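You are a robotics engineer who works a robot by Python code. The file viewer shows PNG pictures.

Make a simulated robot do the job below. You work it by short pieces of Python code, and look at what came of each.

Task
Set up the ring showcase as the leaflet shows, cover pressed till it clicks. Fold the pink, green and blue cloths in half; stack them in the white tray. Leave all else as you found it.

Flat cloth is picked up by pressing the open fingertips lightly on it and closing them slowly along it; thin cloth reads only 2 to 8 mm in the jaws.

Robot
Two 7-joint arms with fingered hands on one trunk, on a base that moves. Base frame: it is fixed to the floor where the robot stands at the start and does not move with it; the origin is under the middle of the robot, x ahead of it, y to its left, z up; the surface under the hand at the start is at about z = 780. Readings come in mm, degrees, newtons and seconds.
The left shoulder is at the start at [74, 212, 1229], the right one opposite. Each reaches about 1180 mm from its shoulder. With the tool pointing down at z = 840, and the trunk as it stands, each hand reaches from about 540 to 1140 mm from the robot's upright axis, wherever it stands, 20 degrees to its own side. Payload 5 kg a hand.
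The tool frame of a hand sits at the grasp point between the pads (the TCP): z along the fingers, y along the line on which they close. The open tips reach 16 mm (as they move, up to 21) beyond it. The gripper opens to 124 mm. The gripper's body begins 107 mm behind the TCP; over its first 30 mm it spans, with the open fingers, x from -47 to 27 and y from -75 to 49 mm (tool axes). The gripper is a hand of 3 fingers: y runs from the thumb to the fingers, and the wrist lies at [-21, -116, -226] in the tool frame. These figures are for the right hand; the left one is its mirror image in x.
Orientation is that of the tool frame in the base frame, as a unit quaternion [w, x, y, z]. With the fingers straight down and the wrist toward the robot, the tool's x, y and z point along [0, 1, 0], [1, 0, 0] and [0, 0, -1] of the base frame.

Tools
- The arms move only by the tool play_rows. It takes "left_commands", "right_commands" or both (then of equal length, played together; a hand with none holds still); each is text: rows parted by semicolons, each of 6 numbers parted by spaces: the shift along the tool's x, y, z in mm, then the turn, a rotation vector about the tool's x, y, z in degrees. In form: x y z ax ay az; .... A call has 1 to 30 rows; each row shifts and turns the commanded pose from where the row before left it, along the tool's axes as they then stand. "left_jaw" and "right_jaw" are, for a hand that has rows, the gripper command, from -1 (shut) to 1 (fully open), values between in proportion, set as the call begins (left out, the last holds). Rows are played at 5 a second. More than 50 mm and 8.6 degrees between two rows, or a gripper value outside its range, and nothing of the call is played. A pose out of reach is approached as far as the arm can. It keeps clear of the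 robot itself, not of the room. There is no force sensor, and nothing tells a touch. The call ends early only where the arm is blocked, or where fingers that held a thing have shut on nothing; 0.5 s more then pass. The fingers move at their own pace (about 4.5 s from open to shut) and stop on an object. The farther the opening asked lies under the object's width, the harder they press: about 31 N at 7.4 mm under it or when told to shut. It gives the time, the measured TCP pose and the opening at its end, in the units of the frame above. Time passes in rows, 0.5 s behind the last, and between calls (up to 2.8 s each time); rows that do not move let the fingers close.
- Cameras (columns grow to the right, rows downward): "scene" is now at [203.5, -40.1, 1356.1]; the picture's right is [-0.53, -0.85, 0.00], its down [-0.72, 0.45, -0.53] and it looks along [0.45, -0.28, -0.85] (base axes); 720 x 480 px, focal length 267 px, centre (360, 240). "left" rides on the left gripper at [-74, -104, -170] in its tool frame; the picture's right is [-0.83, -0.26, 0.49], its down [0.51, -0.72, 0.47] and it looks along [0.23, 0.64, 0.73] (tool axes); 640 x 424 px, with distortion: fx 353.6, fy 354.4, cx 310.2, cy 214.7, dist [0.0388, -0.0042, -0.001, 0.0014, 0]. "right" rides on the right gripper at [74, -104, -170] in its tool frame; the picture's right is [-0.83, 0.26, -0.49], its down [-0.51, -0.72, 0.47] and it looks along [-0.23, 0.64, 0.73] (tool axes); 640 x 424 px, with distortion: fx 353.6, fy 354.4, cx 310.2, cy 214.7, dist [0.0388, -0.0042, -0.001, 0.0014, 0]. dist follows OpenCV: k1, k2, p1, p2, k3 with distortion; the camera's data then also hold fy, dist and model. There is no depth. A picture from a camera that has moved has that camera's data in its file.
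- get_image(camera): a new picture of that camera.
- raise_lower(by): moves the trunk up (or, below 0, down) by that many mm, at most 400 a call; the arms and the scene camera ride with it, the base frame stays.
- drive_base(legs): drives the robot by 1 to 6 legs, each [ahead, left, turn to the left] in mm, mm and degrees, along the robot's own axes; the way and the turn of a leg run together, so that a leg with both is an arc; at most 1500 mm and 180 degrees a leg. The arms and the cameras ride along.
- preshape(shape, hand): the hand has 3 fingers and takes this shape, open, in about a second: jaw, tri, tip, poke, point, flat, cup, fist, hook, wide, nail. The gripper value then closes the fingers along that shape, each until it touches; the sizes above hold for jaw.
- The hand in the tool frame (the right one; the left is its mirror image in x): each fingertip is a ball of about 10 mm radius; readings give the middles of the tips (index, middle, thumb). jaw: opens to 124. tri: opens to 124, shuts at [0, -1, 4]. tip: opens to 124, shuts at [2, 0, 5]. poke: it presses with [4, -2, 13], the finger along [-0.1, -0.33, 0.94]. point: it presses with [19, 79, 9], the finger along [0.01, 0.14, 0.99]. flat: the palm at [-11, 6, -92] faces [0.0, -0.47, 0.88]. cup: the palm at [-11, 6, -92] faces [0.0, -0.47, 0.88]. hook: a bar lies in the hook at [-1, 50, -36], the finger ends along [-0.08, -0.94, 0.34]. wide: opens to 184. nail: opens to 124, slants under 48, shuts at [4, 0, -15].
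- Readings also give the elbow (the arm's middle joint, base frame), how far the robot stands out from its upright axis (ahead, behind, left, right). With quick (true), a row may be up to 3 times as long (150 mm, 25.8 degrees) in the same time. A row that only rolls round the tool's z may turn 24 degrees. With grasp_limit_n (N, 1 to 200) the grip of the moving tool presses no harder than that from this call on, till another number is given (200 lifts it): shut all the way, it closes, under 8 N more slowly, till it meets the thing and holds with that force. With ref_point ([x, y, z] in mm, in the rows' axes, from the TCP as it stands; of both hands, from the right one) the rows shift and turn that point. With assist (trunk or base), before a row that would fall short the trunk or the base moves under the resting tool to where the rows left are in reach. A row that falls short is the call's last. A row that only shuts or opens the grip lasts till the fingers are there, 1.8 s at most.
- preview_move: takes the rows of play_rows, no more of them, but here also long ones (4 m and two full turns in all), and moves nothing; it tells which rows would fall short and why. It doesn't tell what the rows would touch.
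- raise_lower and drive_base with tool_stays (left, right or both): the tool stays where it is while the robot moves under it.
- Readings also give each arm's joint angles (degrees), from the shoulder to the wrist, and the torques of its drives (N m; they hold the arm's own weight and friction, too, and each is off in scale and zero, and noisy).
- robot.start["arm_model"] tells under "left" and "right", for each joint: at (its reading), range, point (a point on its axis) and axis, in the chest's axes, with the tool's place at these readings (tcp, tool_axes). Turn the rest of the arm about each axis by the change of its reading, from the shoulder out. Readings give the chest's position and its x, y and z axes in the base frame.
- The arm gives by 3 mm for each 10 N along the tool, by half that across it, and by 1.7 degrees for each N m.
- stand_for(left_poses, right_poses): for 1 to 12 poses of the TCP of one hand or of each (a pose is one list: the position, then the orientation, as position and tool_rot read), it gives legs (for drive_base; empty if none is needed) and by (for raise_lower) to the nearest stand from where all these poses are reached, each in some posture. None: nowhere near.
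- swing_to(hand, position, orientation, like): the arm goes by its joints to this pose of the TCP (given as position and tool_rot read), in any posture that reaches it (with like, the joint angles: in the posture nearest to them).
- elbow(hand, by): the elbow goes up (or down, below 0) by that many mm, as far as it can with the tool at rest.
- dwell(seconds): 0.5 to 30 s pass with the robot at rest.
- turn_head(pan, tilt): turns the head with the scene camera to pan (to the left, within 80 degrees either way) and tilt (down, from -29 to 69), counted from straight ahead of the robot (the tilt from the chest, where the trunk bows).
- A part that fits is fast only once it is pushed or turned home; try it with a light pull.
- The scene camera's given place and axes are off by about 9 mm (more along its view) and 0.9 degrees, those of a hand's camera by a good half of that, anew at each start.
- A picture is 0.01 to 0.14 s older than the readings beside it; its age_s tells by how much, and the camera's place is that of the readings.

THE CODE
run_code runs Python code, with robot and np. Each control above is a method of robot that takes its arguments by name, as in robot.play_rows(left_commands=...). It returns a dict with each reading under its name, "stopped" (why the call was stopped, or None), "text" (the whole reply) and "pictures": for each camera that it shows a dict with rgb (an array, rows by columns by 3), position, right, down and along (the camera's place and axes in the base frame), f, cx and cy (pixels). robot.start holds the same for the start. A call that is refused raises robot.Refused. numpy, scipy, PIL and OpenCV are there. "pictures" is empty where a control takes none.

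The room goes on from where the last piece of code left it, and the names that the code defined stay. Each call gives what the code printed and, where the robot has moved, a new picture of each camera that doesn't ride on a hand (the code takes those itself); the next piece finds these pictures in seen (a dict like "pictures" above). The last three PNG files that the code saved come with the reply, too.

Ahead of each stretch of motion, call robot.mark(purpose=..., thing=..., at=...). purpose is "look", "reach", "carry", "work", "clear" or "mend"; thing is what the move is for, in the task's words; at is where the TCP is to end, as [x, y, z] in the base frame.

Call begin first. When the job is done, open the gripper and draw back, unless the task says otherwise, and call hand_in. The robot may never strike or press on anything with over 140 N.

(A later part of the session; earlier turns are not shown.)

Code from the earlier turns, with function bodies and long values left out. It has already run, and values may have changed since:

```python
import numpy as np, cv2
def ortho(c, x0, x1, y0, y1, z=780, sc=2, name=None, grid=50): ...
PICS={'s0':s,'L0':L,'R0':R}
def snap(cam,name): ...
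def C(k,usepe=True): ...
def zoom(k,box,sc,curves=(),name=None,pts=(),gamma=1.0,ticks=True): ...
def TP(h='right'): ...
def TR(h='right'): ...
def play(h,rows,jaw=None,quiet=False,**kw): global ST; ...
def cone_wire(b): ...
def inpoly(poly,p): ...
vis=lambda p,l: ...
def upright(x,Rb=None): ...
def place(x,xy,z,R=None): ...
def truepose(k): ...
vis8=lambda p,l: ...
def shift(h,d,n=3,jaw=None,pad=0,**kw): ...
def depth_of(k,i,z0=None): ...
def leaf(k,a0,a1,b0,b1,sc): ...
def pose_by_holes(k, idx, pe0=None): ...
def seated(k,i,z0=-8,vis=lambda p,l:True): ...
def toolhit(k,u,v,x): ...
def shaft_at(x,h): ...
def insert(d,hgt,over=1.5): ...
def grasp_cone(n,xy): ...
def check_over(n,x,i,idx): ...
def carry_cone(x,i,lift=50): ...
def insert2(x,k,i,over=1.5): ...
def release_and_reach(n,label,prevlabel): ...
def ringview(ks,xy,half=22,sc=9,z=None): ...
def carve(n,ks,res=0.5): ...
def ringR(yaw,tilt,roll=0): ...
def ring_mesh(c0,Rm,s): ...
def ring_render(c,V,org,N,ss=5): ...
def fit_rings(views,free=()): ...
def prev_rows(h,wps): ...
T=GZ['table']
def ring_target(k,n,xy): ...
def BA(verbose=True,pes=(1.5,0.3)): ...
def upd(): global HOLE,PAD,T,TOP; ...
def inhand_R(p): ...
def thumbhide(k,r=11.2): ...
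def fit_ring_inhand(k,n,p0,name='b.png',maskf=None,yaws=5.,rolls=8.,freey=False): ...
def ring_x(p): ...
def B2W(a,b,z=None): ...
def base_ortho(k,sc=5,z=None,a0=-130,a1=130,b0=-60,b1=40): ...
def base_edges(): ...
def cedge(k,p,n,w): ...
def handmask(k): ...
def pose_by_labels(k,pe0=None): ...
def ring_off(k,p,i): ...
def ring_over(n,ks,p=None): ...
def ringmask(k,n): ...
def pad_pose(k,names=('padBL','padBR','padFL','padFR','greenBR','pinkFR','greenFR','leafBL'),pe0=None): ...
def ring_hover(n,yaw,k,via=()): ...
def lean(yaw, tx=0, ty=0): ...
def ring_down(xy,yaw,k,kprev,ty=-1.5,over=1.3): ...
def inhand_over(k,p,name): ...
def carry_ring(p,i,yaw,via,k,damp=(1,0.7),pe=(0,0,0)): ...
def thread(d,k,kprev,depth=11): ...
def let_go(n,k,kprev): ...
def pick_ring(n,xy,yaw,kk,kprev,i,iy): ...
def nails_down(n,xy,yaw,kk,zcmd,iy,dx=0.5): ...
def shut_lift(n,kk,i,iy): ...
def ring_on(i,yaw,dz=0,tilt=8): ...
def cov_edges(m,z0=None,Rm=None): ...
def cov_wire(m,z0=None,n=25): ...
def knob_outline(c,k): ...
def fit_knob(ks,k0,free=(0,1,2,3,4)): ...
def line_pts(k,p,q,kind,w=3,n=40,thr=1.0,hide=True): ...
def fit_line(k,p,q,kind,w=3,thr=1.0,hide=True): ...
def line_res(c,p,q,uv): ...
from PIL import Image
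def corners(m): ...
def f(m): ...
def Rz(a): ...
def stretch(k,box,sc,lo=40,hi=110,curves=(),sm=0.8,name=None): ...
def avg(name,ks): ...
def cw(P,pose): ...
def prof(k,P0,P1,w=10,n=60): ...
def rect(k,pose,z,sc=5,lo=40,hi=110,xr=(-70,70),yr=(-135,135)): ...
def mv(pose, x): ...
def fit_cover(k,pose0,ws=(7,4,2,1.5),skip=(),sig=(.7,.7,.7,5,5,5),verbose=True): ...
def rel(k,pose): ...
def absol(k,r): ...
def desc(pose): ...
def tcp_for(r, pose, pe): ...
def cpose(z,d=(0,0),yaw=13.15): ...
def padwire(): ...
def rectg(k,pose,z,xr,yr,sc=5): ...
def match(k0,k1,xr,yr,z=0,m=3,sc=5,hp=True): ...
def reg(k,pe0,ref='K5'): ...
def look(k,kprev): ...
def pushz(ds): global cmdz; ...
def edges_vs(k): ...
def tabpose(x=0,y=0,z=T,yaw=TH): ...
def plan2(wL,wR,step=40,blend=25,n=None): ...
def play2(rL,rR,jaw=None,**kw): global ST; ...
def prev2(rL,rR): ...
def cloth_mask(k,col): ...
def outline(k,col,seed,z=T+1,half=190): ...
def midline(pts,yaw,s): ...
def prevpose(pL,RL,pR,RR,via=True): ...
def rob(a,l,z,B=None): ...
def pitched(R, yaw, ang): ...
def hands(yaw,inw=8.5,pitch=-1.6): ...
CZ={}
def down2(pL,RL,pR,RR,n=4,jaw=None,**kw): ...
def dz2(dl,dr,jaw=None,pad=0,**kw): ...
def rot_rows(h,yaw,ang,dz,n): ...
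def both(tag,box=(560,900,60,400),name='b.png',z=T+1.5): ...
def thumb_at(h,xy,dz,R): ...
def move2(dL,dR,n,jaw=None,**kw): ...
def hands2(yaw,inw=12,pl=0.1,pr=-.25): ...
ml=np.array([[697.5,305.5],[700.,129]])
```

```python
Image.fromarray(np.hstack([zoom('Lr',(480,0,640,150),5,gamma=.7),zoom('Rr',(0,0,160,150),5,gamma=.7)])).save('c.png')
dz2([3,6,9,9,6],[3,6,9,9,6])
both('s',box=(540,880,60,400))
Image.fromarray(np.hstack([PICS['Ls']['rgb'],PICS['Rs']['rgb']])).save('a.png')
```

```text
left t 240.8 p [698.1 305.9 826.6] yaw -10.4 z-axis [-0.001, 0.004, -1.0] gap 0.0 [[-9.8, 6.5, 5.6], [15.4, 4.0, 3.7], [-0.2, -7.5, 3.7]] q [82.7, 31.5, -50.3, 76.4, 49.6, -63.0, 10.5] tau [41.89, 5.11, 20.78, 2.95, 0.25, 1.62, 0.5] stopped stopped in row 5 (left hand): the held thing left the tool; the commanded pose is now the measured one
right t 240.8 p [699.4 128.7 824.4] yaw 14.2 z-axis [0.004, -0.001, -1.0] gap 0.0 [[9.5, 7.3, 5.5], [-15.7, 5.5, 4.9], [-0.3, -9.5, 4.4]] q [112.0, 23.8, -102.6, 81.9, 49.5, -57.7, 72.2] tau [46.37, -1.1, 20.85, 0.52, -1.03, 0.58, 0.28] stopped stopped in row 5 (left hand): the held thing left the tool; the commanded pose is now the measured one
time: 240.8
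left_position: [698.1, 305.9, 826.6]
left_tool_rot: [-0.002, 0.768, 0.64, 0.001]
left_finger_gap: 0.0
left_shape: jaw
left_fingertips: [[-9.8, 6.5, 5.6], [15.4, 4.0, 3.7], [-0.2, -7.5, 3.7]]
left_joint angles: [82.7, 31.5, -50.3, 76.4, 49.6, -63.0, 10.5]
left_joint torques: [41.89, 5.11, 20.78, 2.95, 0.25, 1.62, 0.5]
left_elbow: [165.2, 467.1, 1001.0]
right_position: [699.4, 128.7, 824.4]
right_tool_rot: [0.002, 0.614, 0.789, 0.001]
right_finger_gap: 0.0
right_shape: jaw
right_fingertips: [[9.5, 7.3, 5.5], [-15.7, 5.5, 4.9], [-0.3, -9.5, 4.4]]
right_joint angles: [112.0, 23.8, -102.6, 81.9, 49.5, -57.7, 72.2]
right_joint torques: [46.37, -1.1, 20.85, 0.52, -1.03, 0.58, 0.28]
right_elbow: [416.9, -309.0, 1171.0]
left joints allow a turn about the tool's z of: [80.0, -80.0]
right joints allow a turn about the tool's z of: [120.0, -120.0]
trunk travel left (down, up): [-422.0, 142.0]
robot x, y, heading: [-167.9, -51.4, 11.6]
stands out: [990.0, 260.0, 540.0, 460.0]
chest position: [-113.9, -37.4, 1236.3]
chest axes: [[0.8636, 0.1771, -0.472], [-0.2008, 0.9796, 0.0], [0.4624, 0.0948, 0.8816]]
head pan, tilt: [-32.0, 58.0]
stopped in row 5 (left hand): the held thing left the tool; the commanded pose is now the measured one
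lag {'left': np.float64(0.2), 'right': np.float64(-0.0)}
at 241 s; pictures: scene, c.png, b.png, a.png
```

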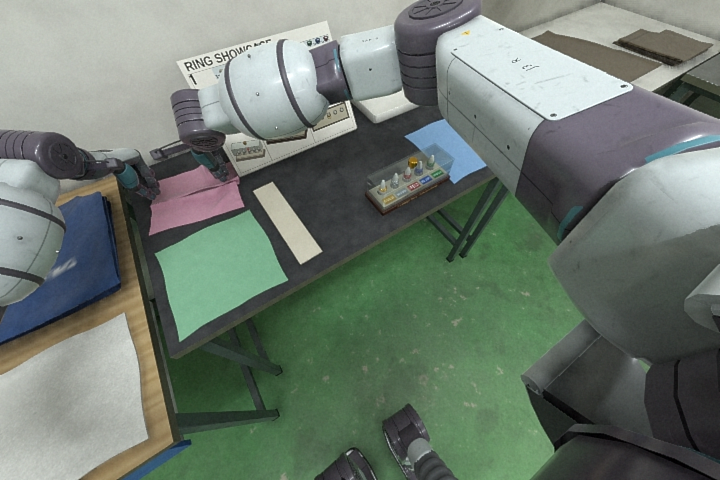

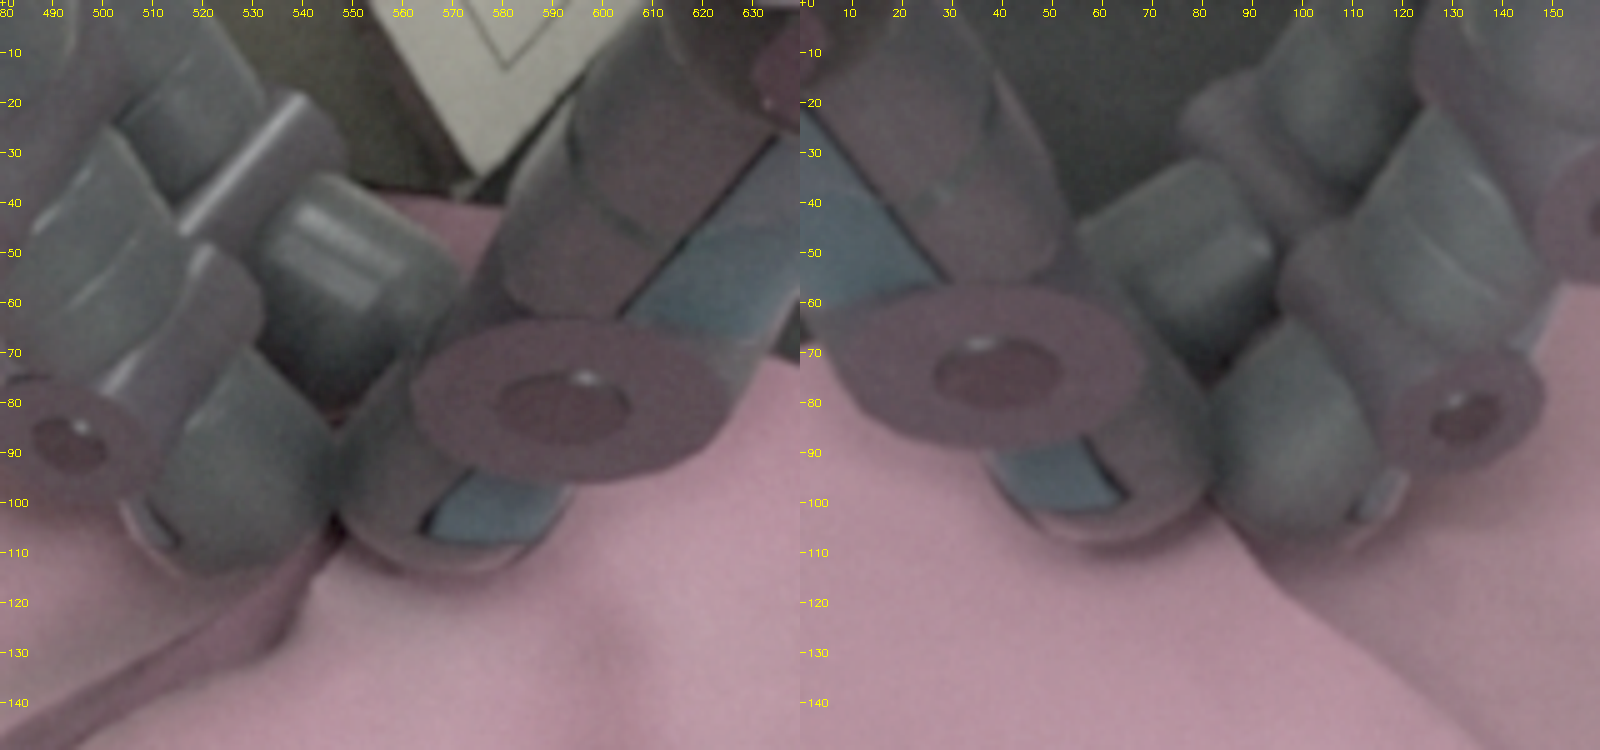

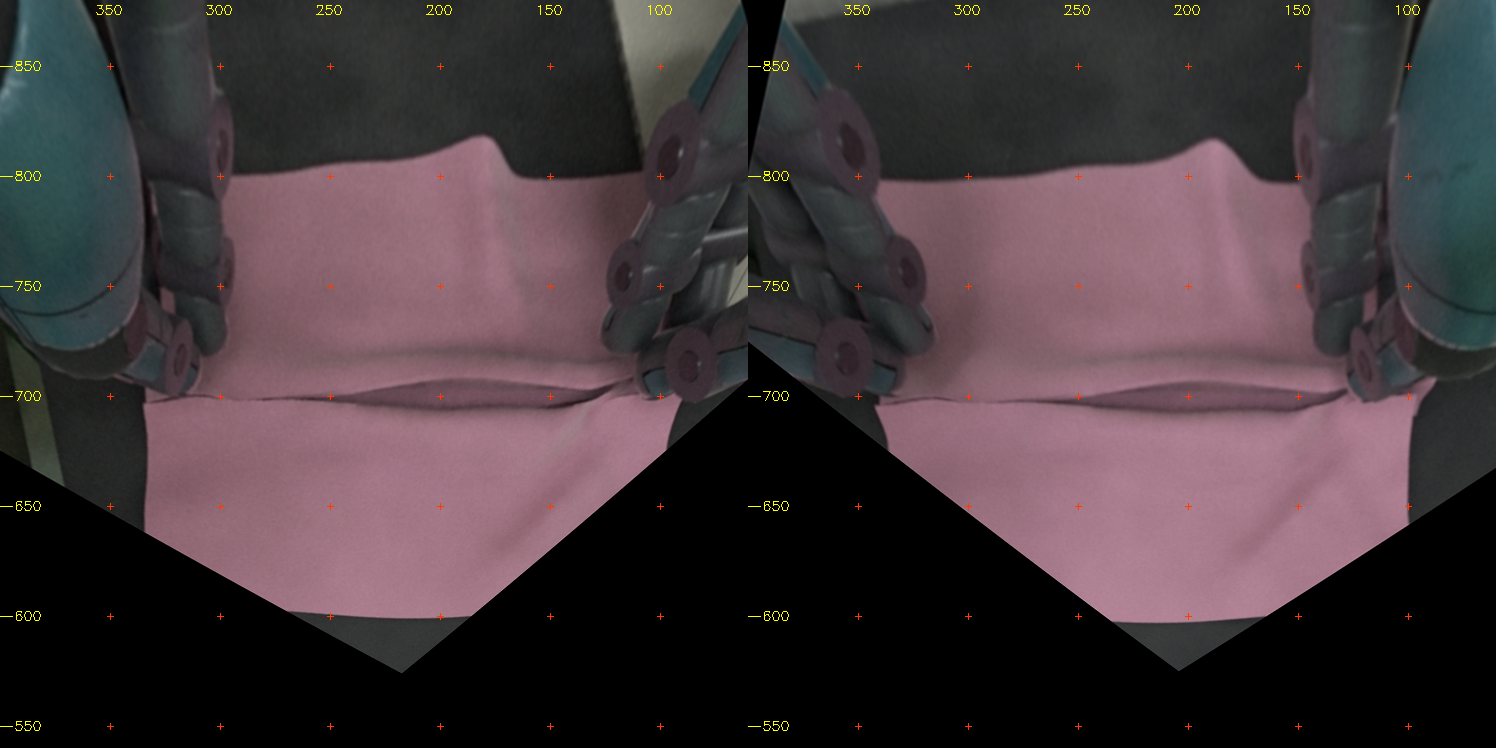

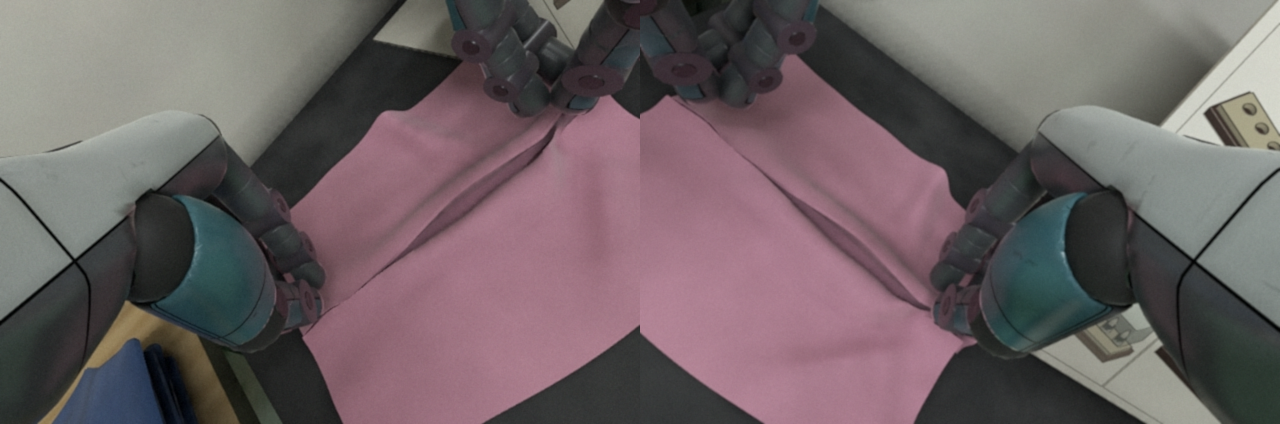

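```python
Image.fromarray(np.vstack([np.hstack([zoom(h+t,b,3.6,gamma=.8) for h,b in(('L',(430,0,640,170)),('R',(0,0,210,170)))]) for t in 'pq'])).save('a.png')
Image.fromarray(np.vstack([np.hstack([zoom(h+t,b,3.6,gamma=.8) for h,b in(('L',(230,190,440,360)),('R',(180,190,390,360)))]) for t in 'qs'])).save('b.png')
for j in range(3): snap('scene','s16_%d'%j)
avg('s16',['s16_%d'%j for j in range(3)]);zoom('s16',(130,140,260,250),9,name='c.png')
```

```text
at 241 s; pictures: a.png, b.png, c.png
```

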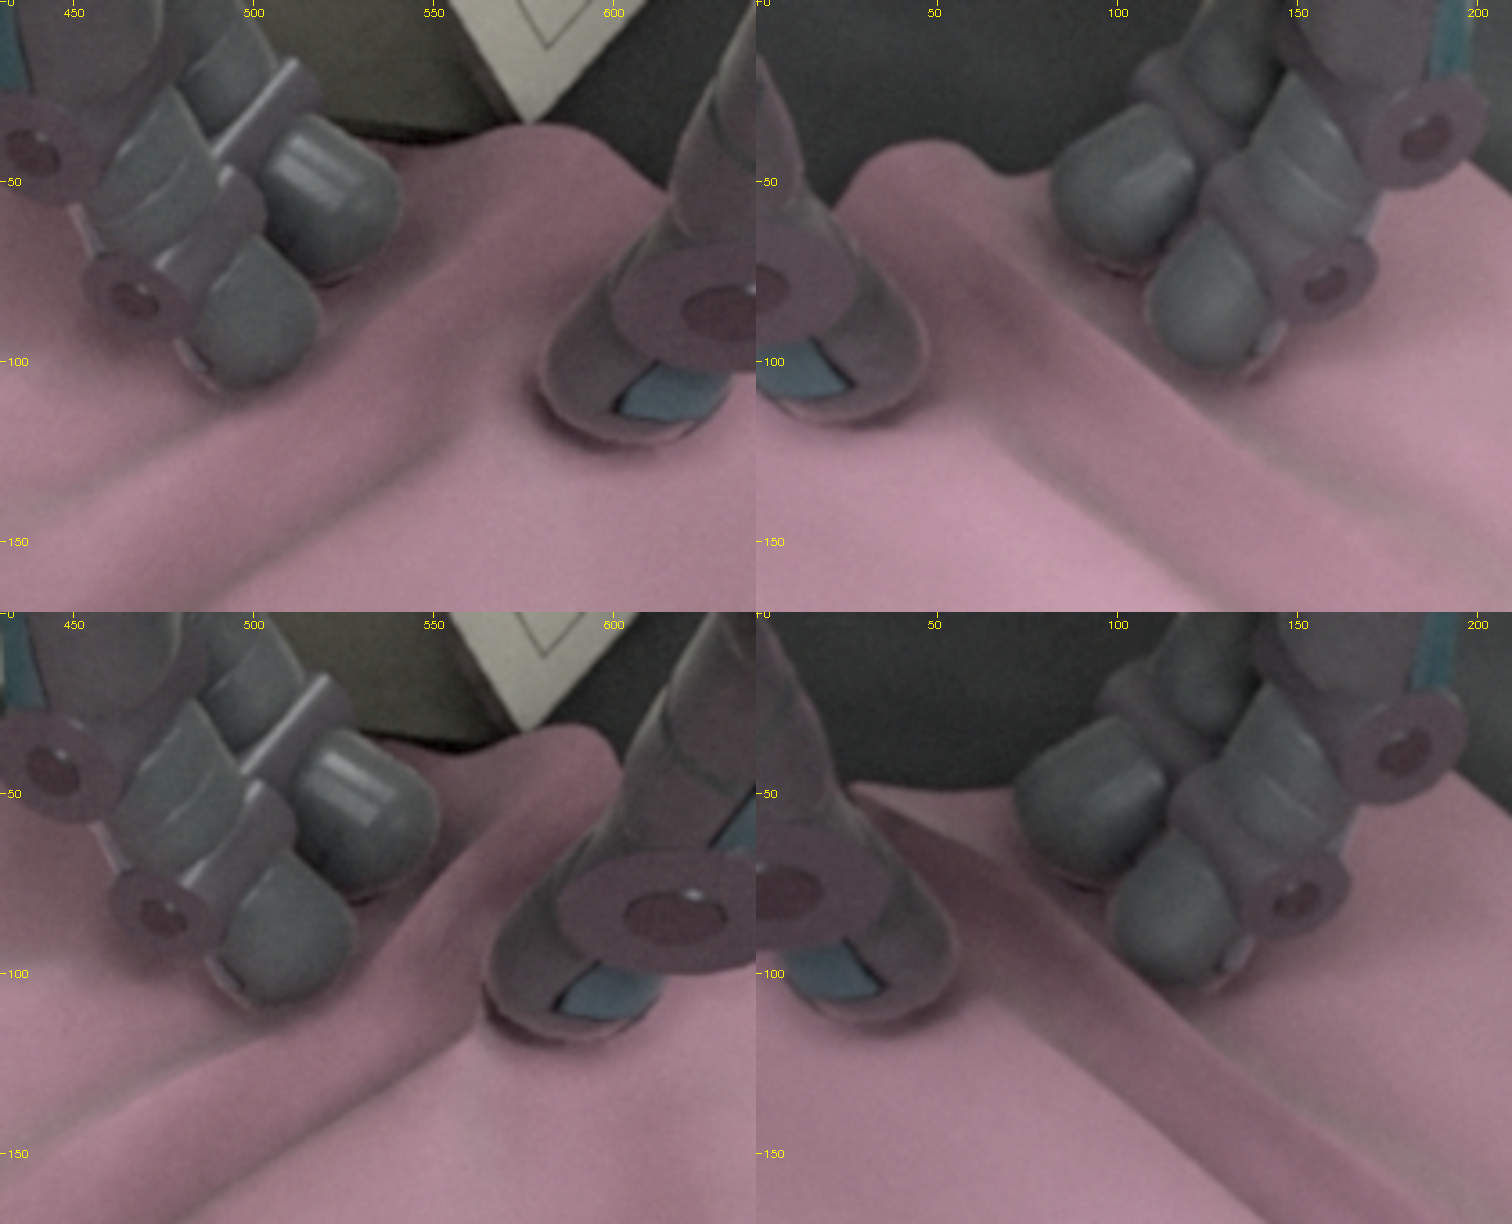

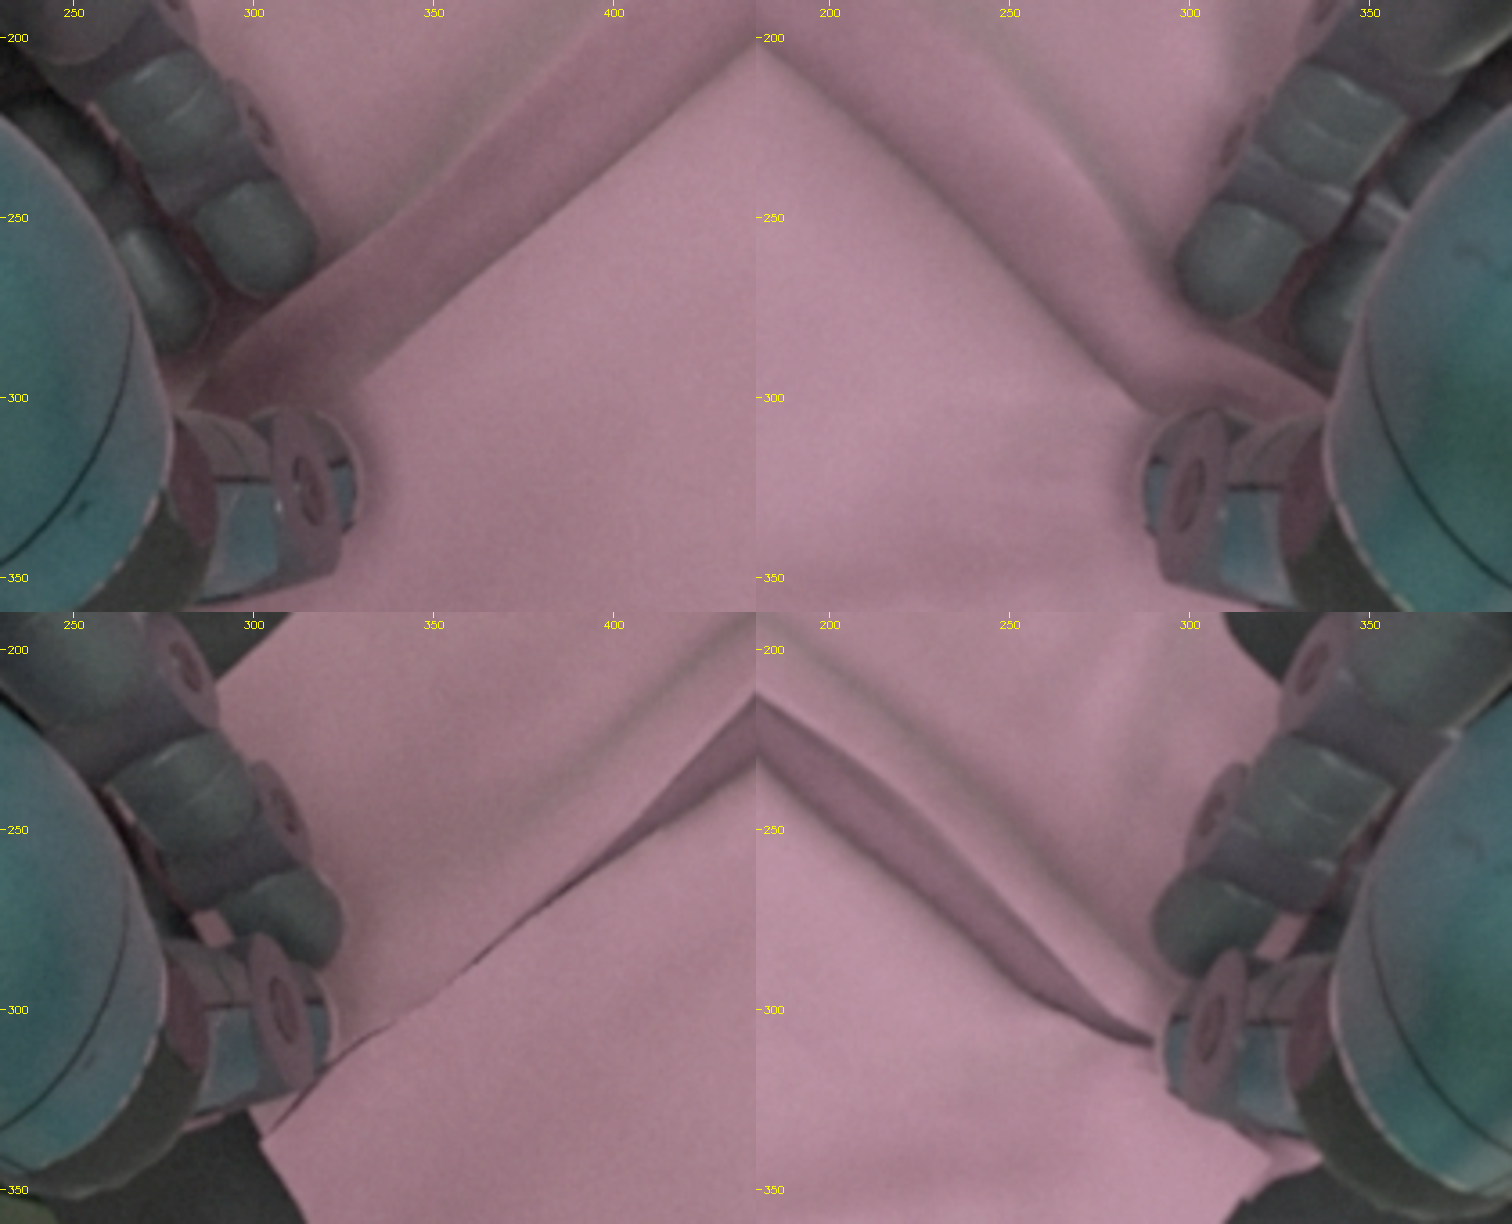

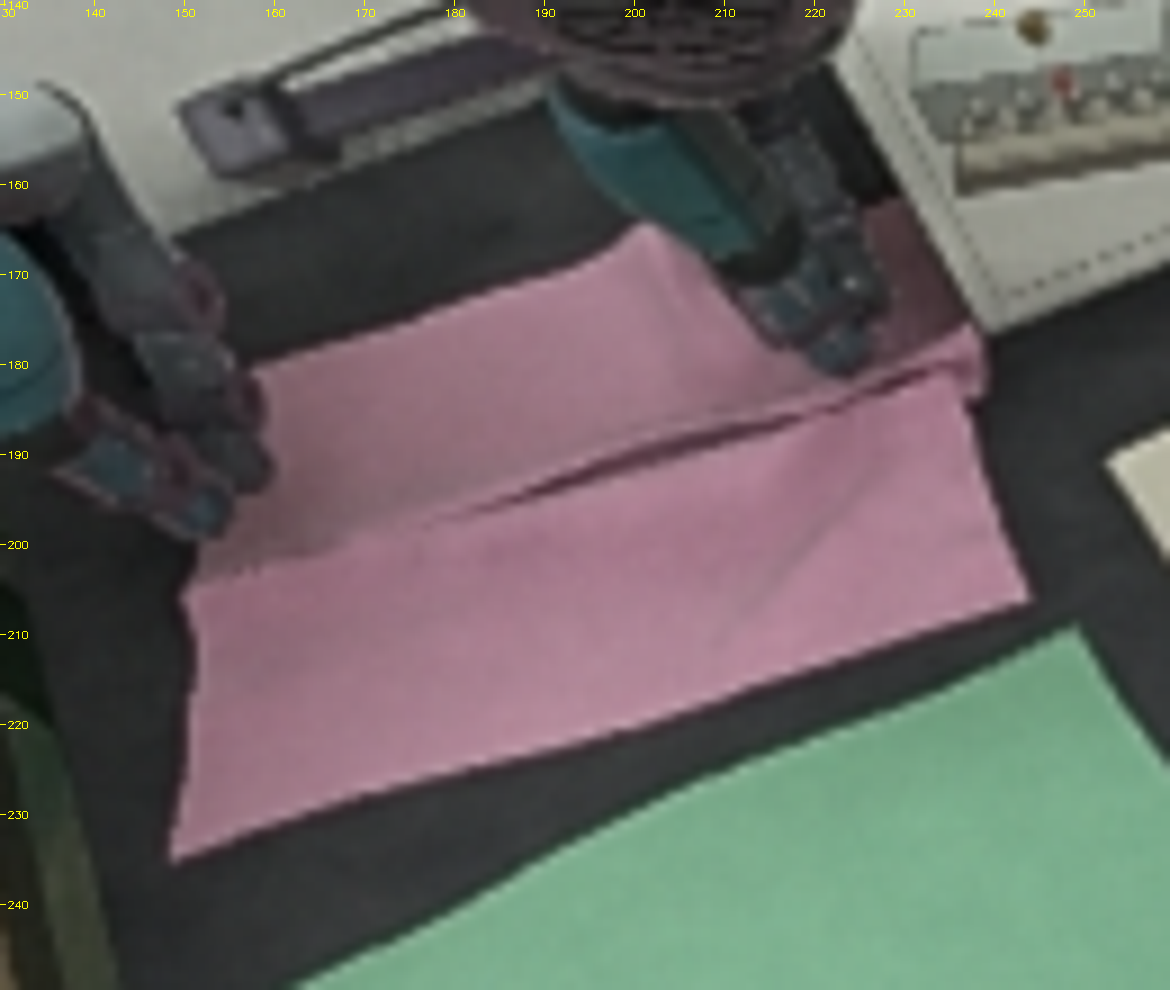

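```python
robot.mark(purpose='mend',thing='pink cloth: pull the pleat out and pinch wider',at=np.r_[ml[1],792].tolist())
RL,RR=hands2(2.0,12,.05,-.3)
rL,rR=plan2([(np.r_[ml[0],803],RL),(np.r_[ml[0],793.2],RL)],[(np.r_[ml[1]-[1,0],801],RR),(np.r_[ml[1]-[1,0],791.2],RR)],n=9,blend=2)
play2(rL,rR,jaw=44,grasp_limit_n=200);CZ.update(left=793.2,right=791.2);print('lag',{h:round(TP(h)[2]-CZ[h],1) for h in CZ})
both('t',box=(540,880,60,400),name='a.png')
dz2([],[],jaw=94,pad=4)
both('u',box=(540,880,60,400))
```

```text
left t 243.5 p [697.2 305.3 795. ] yaw -9.9 z-axis [0.002, 0.004, -1.0] gap 45.6 [[-8.5, 32.2, 4.7], [16.0, 31.2, 5.5], [0.0, -33.4, 3.4]] q [80.8, 30.8, -50.4, 74.9, 48.3, -60.4, 10.4] tau [39.27, 7.67, 18.11, 4.22, 0.04, 1.42, 0.57] stopped None
right t 243.5 p [698.8 128.7 792.5] yaw 14.2 z-axis [0.004, -0.001, -1.0] gap 43.7 [[7.5, 30.8, 5.1], [-16.4, 32.2, 5.2], [0.1, -33.1, 2.5]] q [109.4, 23.2, -102.5, 80.0, 47.4, -56.2, 72.6] tau [44.26, -0.22, 18.52, 0.63, -1.05, 0.28, 0.19] stopped None
lag {'left': np.float64(1.8), 'right': np.float64(1.3)}
left t 245.6 p [696.8 305.2 795. ] yaw -9.9 z-axis [0.0, 0.006, -1.0] gap 86.5 [[-7.9, 50.4, 6.0], [15.7, 57.7, 4.5], [-0.3, -48.0, 4.5]] q [80.8, 30.9, -50.5, 74.9, 48.3, -60.5, 10.4] tau [38.97, 6.09, 19.99, 4.56, 0.04, 1.62, 0.7] stopped None
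right t 245.6 p [698.8 129.4 792.8] yaw 14.2 z-axis [0.004, -0.001, -1.0] gap 66.1 [[7.6, 42.0, 5.4], [-16.0, 47.9, 4.5], [0.1, -40.0, 3.9]] q [109.4, 23.1, -102.5, 80.0, 47.4, -56.2, 72.6] tau [44.2, -0.31, 18.13, 0.9, -0.83, 0.25, 0.16] stopped None
lag {'left': np.float64(1.8), 'right': np.float64(1.6)}
at 246 s; pictures: scene, a.png, b.png
```

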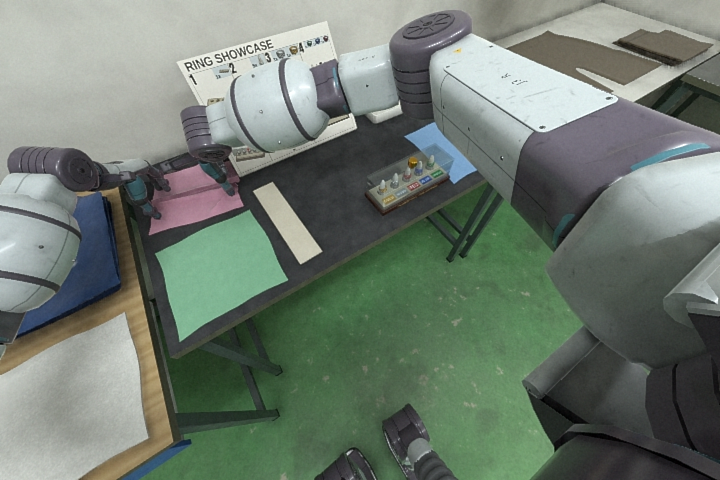

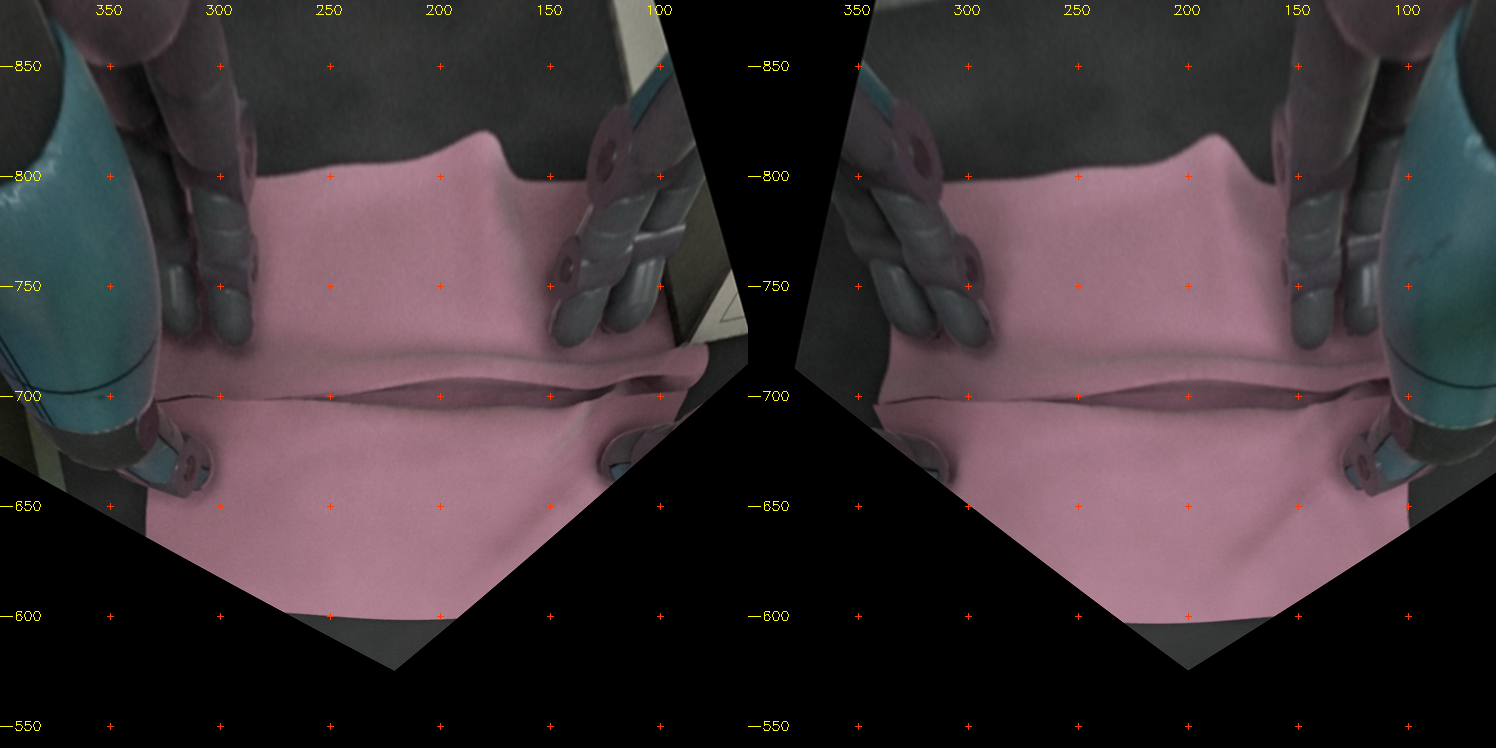

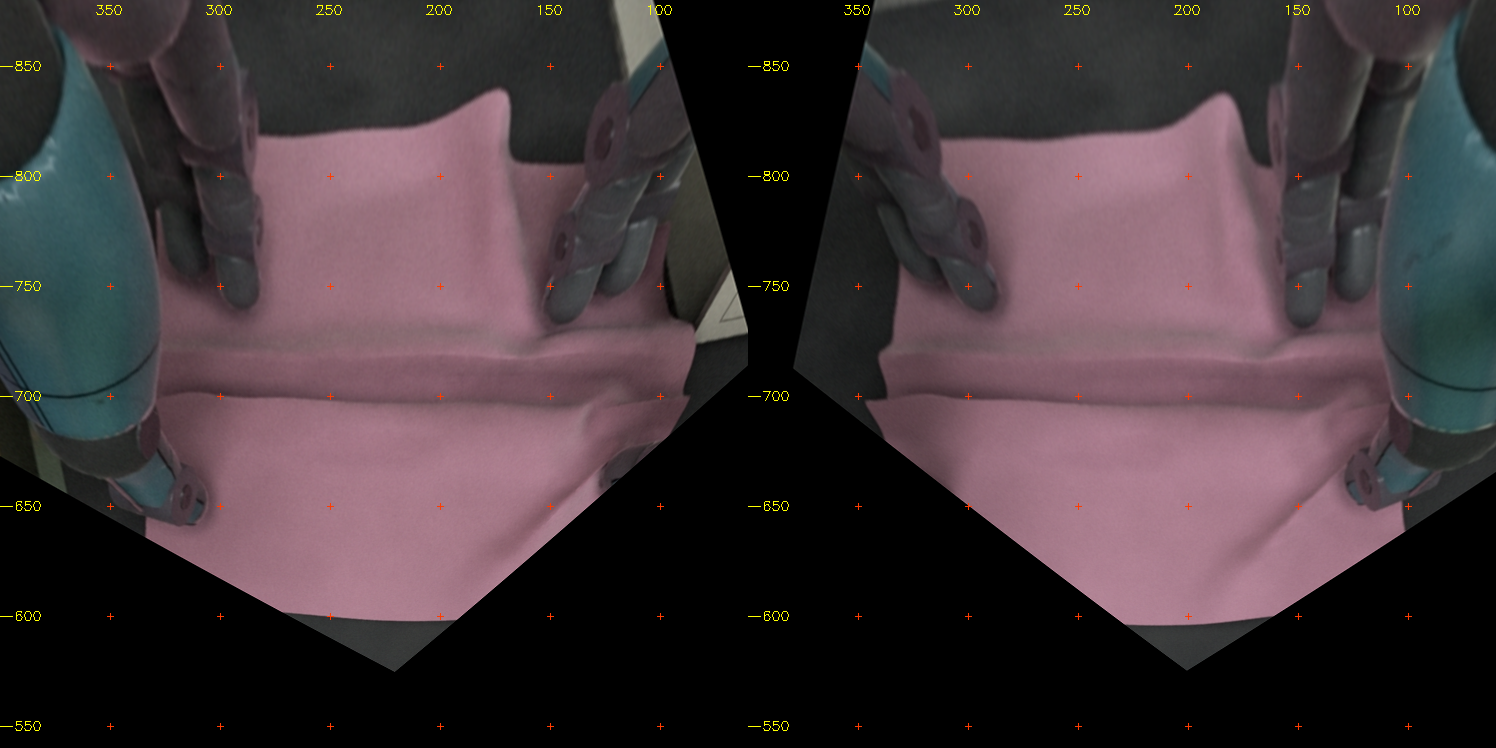

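```python
both('v',box=(540,880,60,400))
Image.fromarray(np.hstack([zoom('Lv',(400,0,640,200),3.3,gamma=.8),zoom('Rv',(0,0,240,200),3.3,gamma=.8)])).save('a.png')
for j in range(3): snap('scene','s17_%d'%j)
avg('s17',['s17_%d'%j for j in range(3)]);zoom('s17',(130,140,260,250),9,name='c.png')
```

```text
at 246 s; pictures: b.png, a.png, c.png
```

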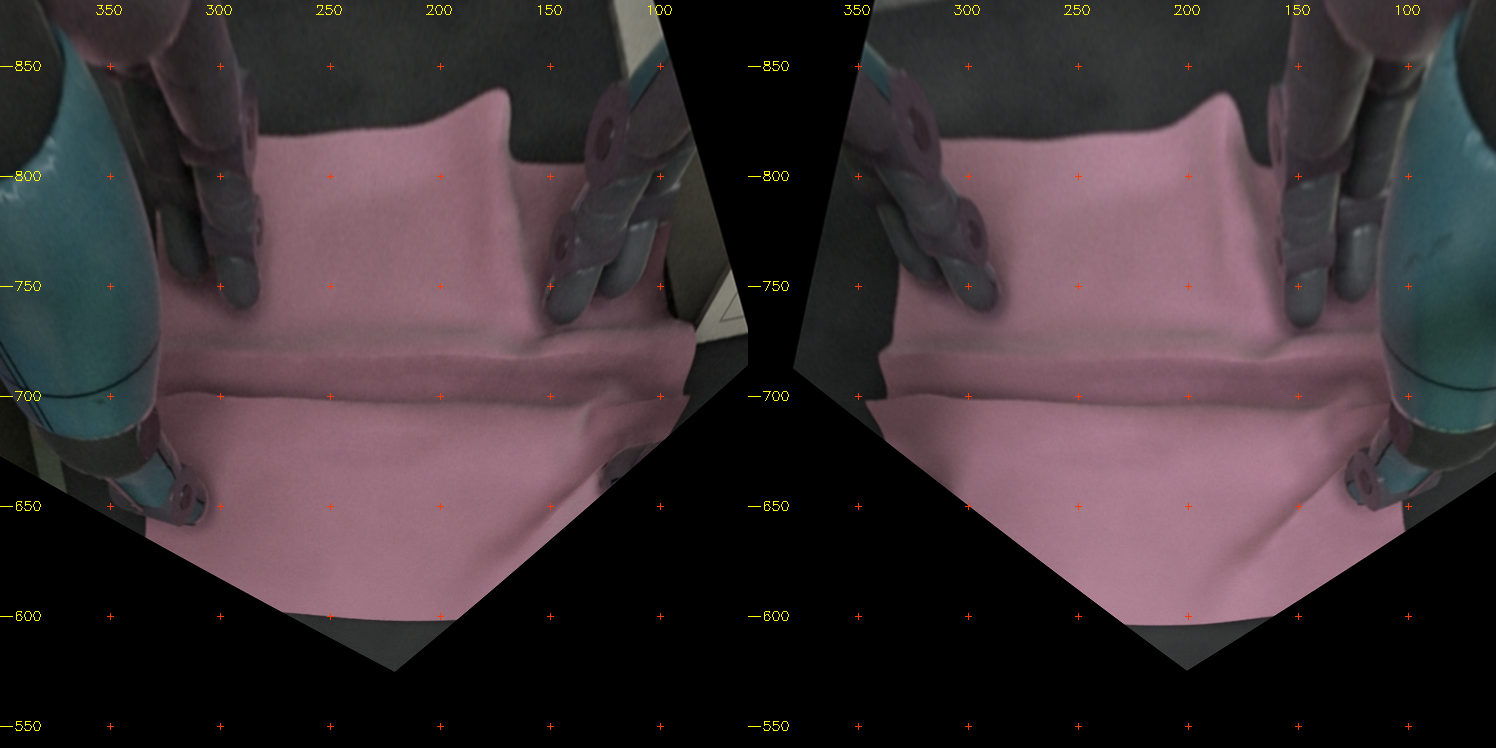

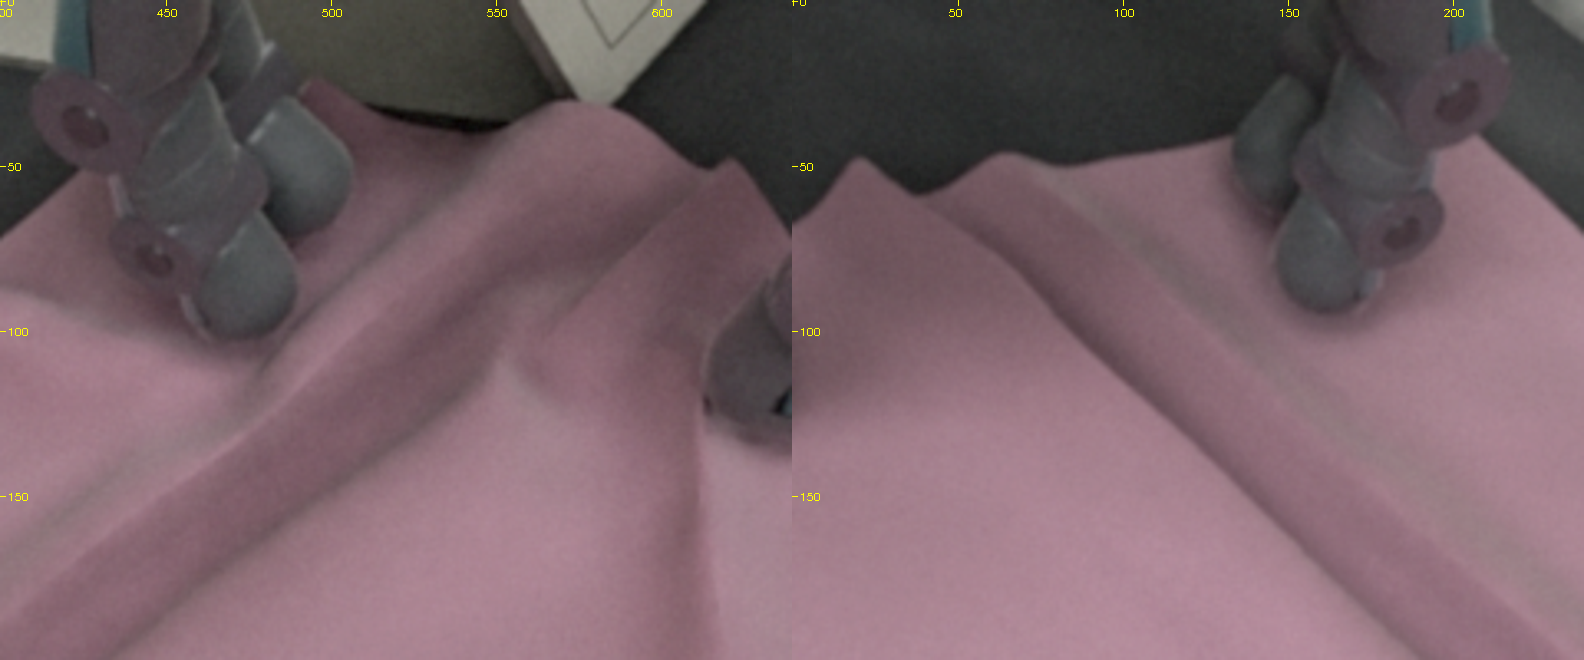

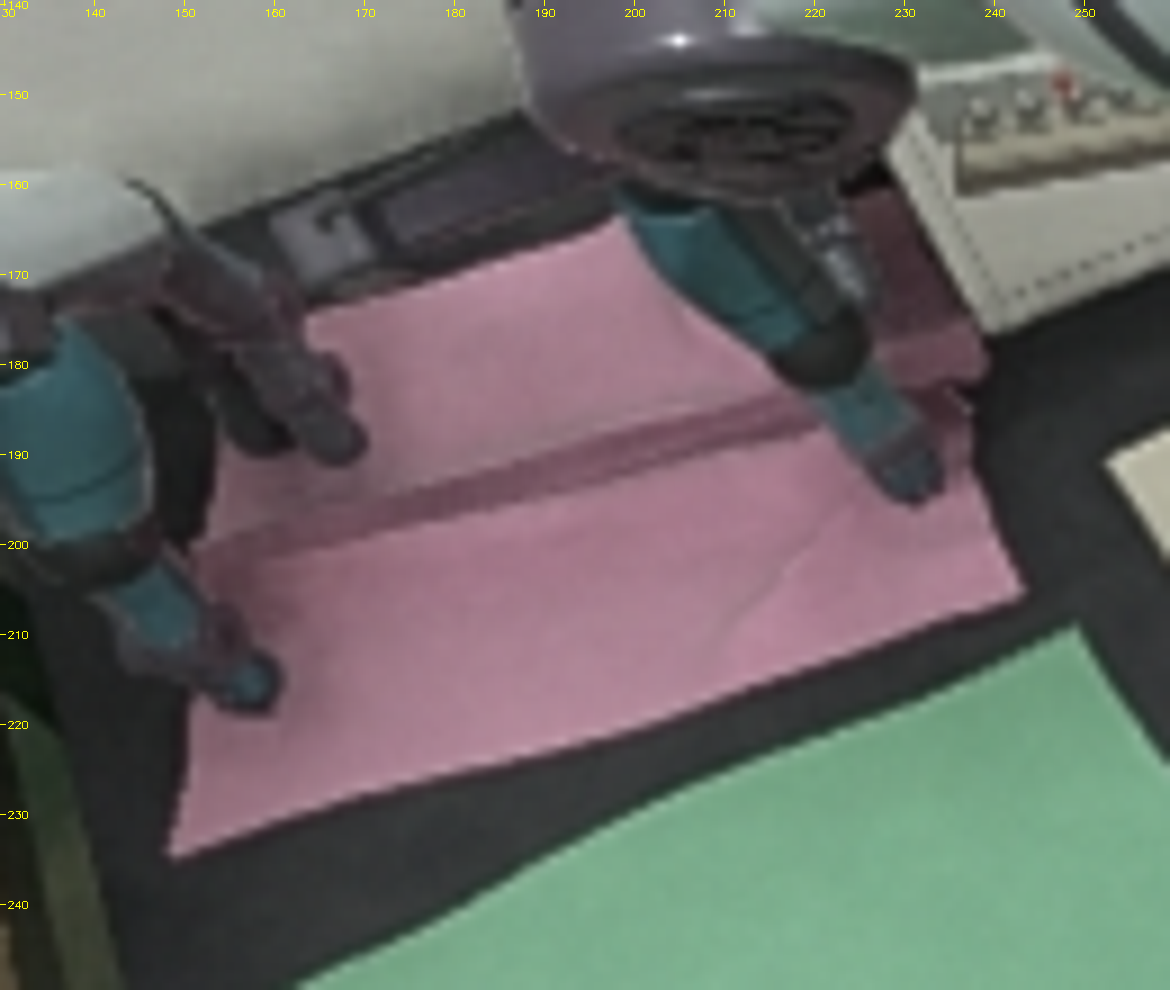

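```python
robot.mark(purpose='work',thing='fold the pink cloth in half (pinch its middle line and lift)',at=np.r_[ml[1],925].tolist())
def close1(h,tag,n=6,lim=7,dz=0):
    R_=TR(h);play(h,[np.r_[R_.T@np.array([0,0,dz]),0,0,0]]+[np.zeros(6)]*(n-1),jaw=0,grasp_limit_n=lim);CZ[h]+=dz;print('lag',round(TP(h)[2]-CZ[h],1))
    both(tag,box=(540,880,60,400))
    Image.fromarray(np.hstack([zoom('L'+tag,(400,0,640,200),3.3,gamma=.8),zoom('R'+tag,(0,0,240,200),3.3,gamma=.8)])).save('a.png')
    Image.fromarray(np.hstack([zoom('L'+tag,(220,190,440,380),3.3,gamma=.8),zoom('R'+tag,(190,190,410,380),3.3,gamma=.8)])).save('c.png')
close1('right','w',n=14)
```

```text
right t 249.0 p [699.2 129.3 791.4] yaw 14.2 z-axis [0.007, -0.001, -1.0] gap 20.2 [[7.9, 15.9, 3.6], [-15.1, 22.0, 3.6], [0.6, -12.1, 1.7]] q [109.3, 23.1, -102.6, 80.1, 47.0, -56.2, 72.8] tau [44.61, -0.47, 18.19, 1.25, -0.57, 0.24, 0.27] stopped None
lag 0.2
at 249 s; pictures: scene, b.png, a.png, c.png
```

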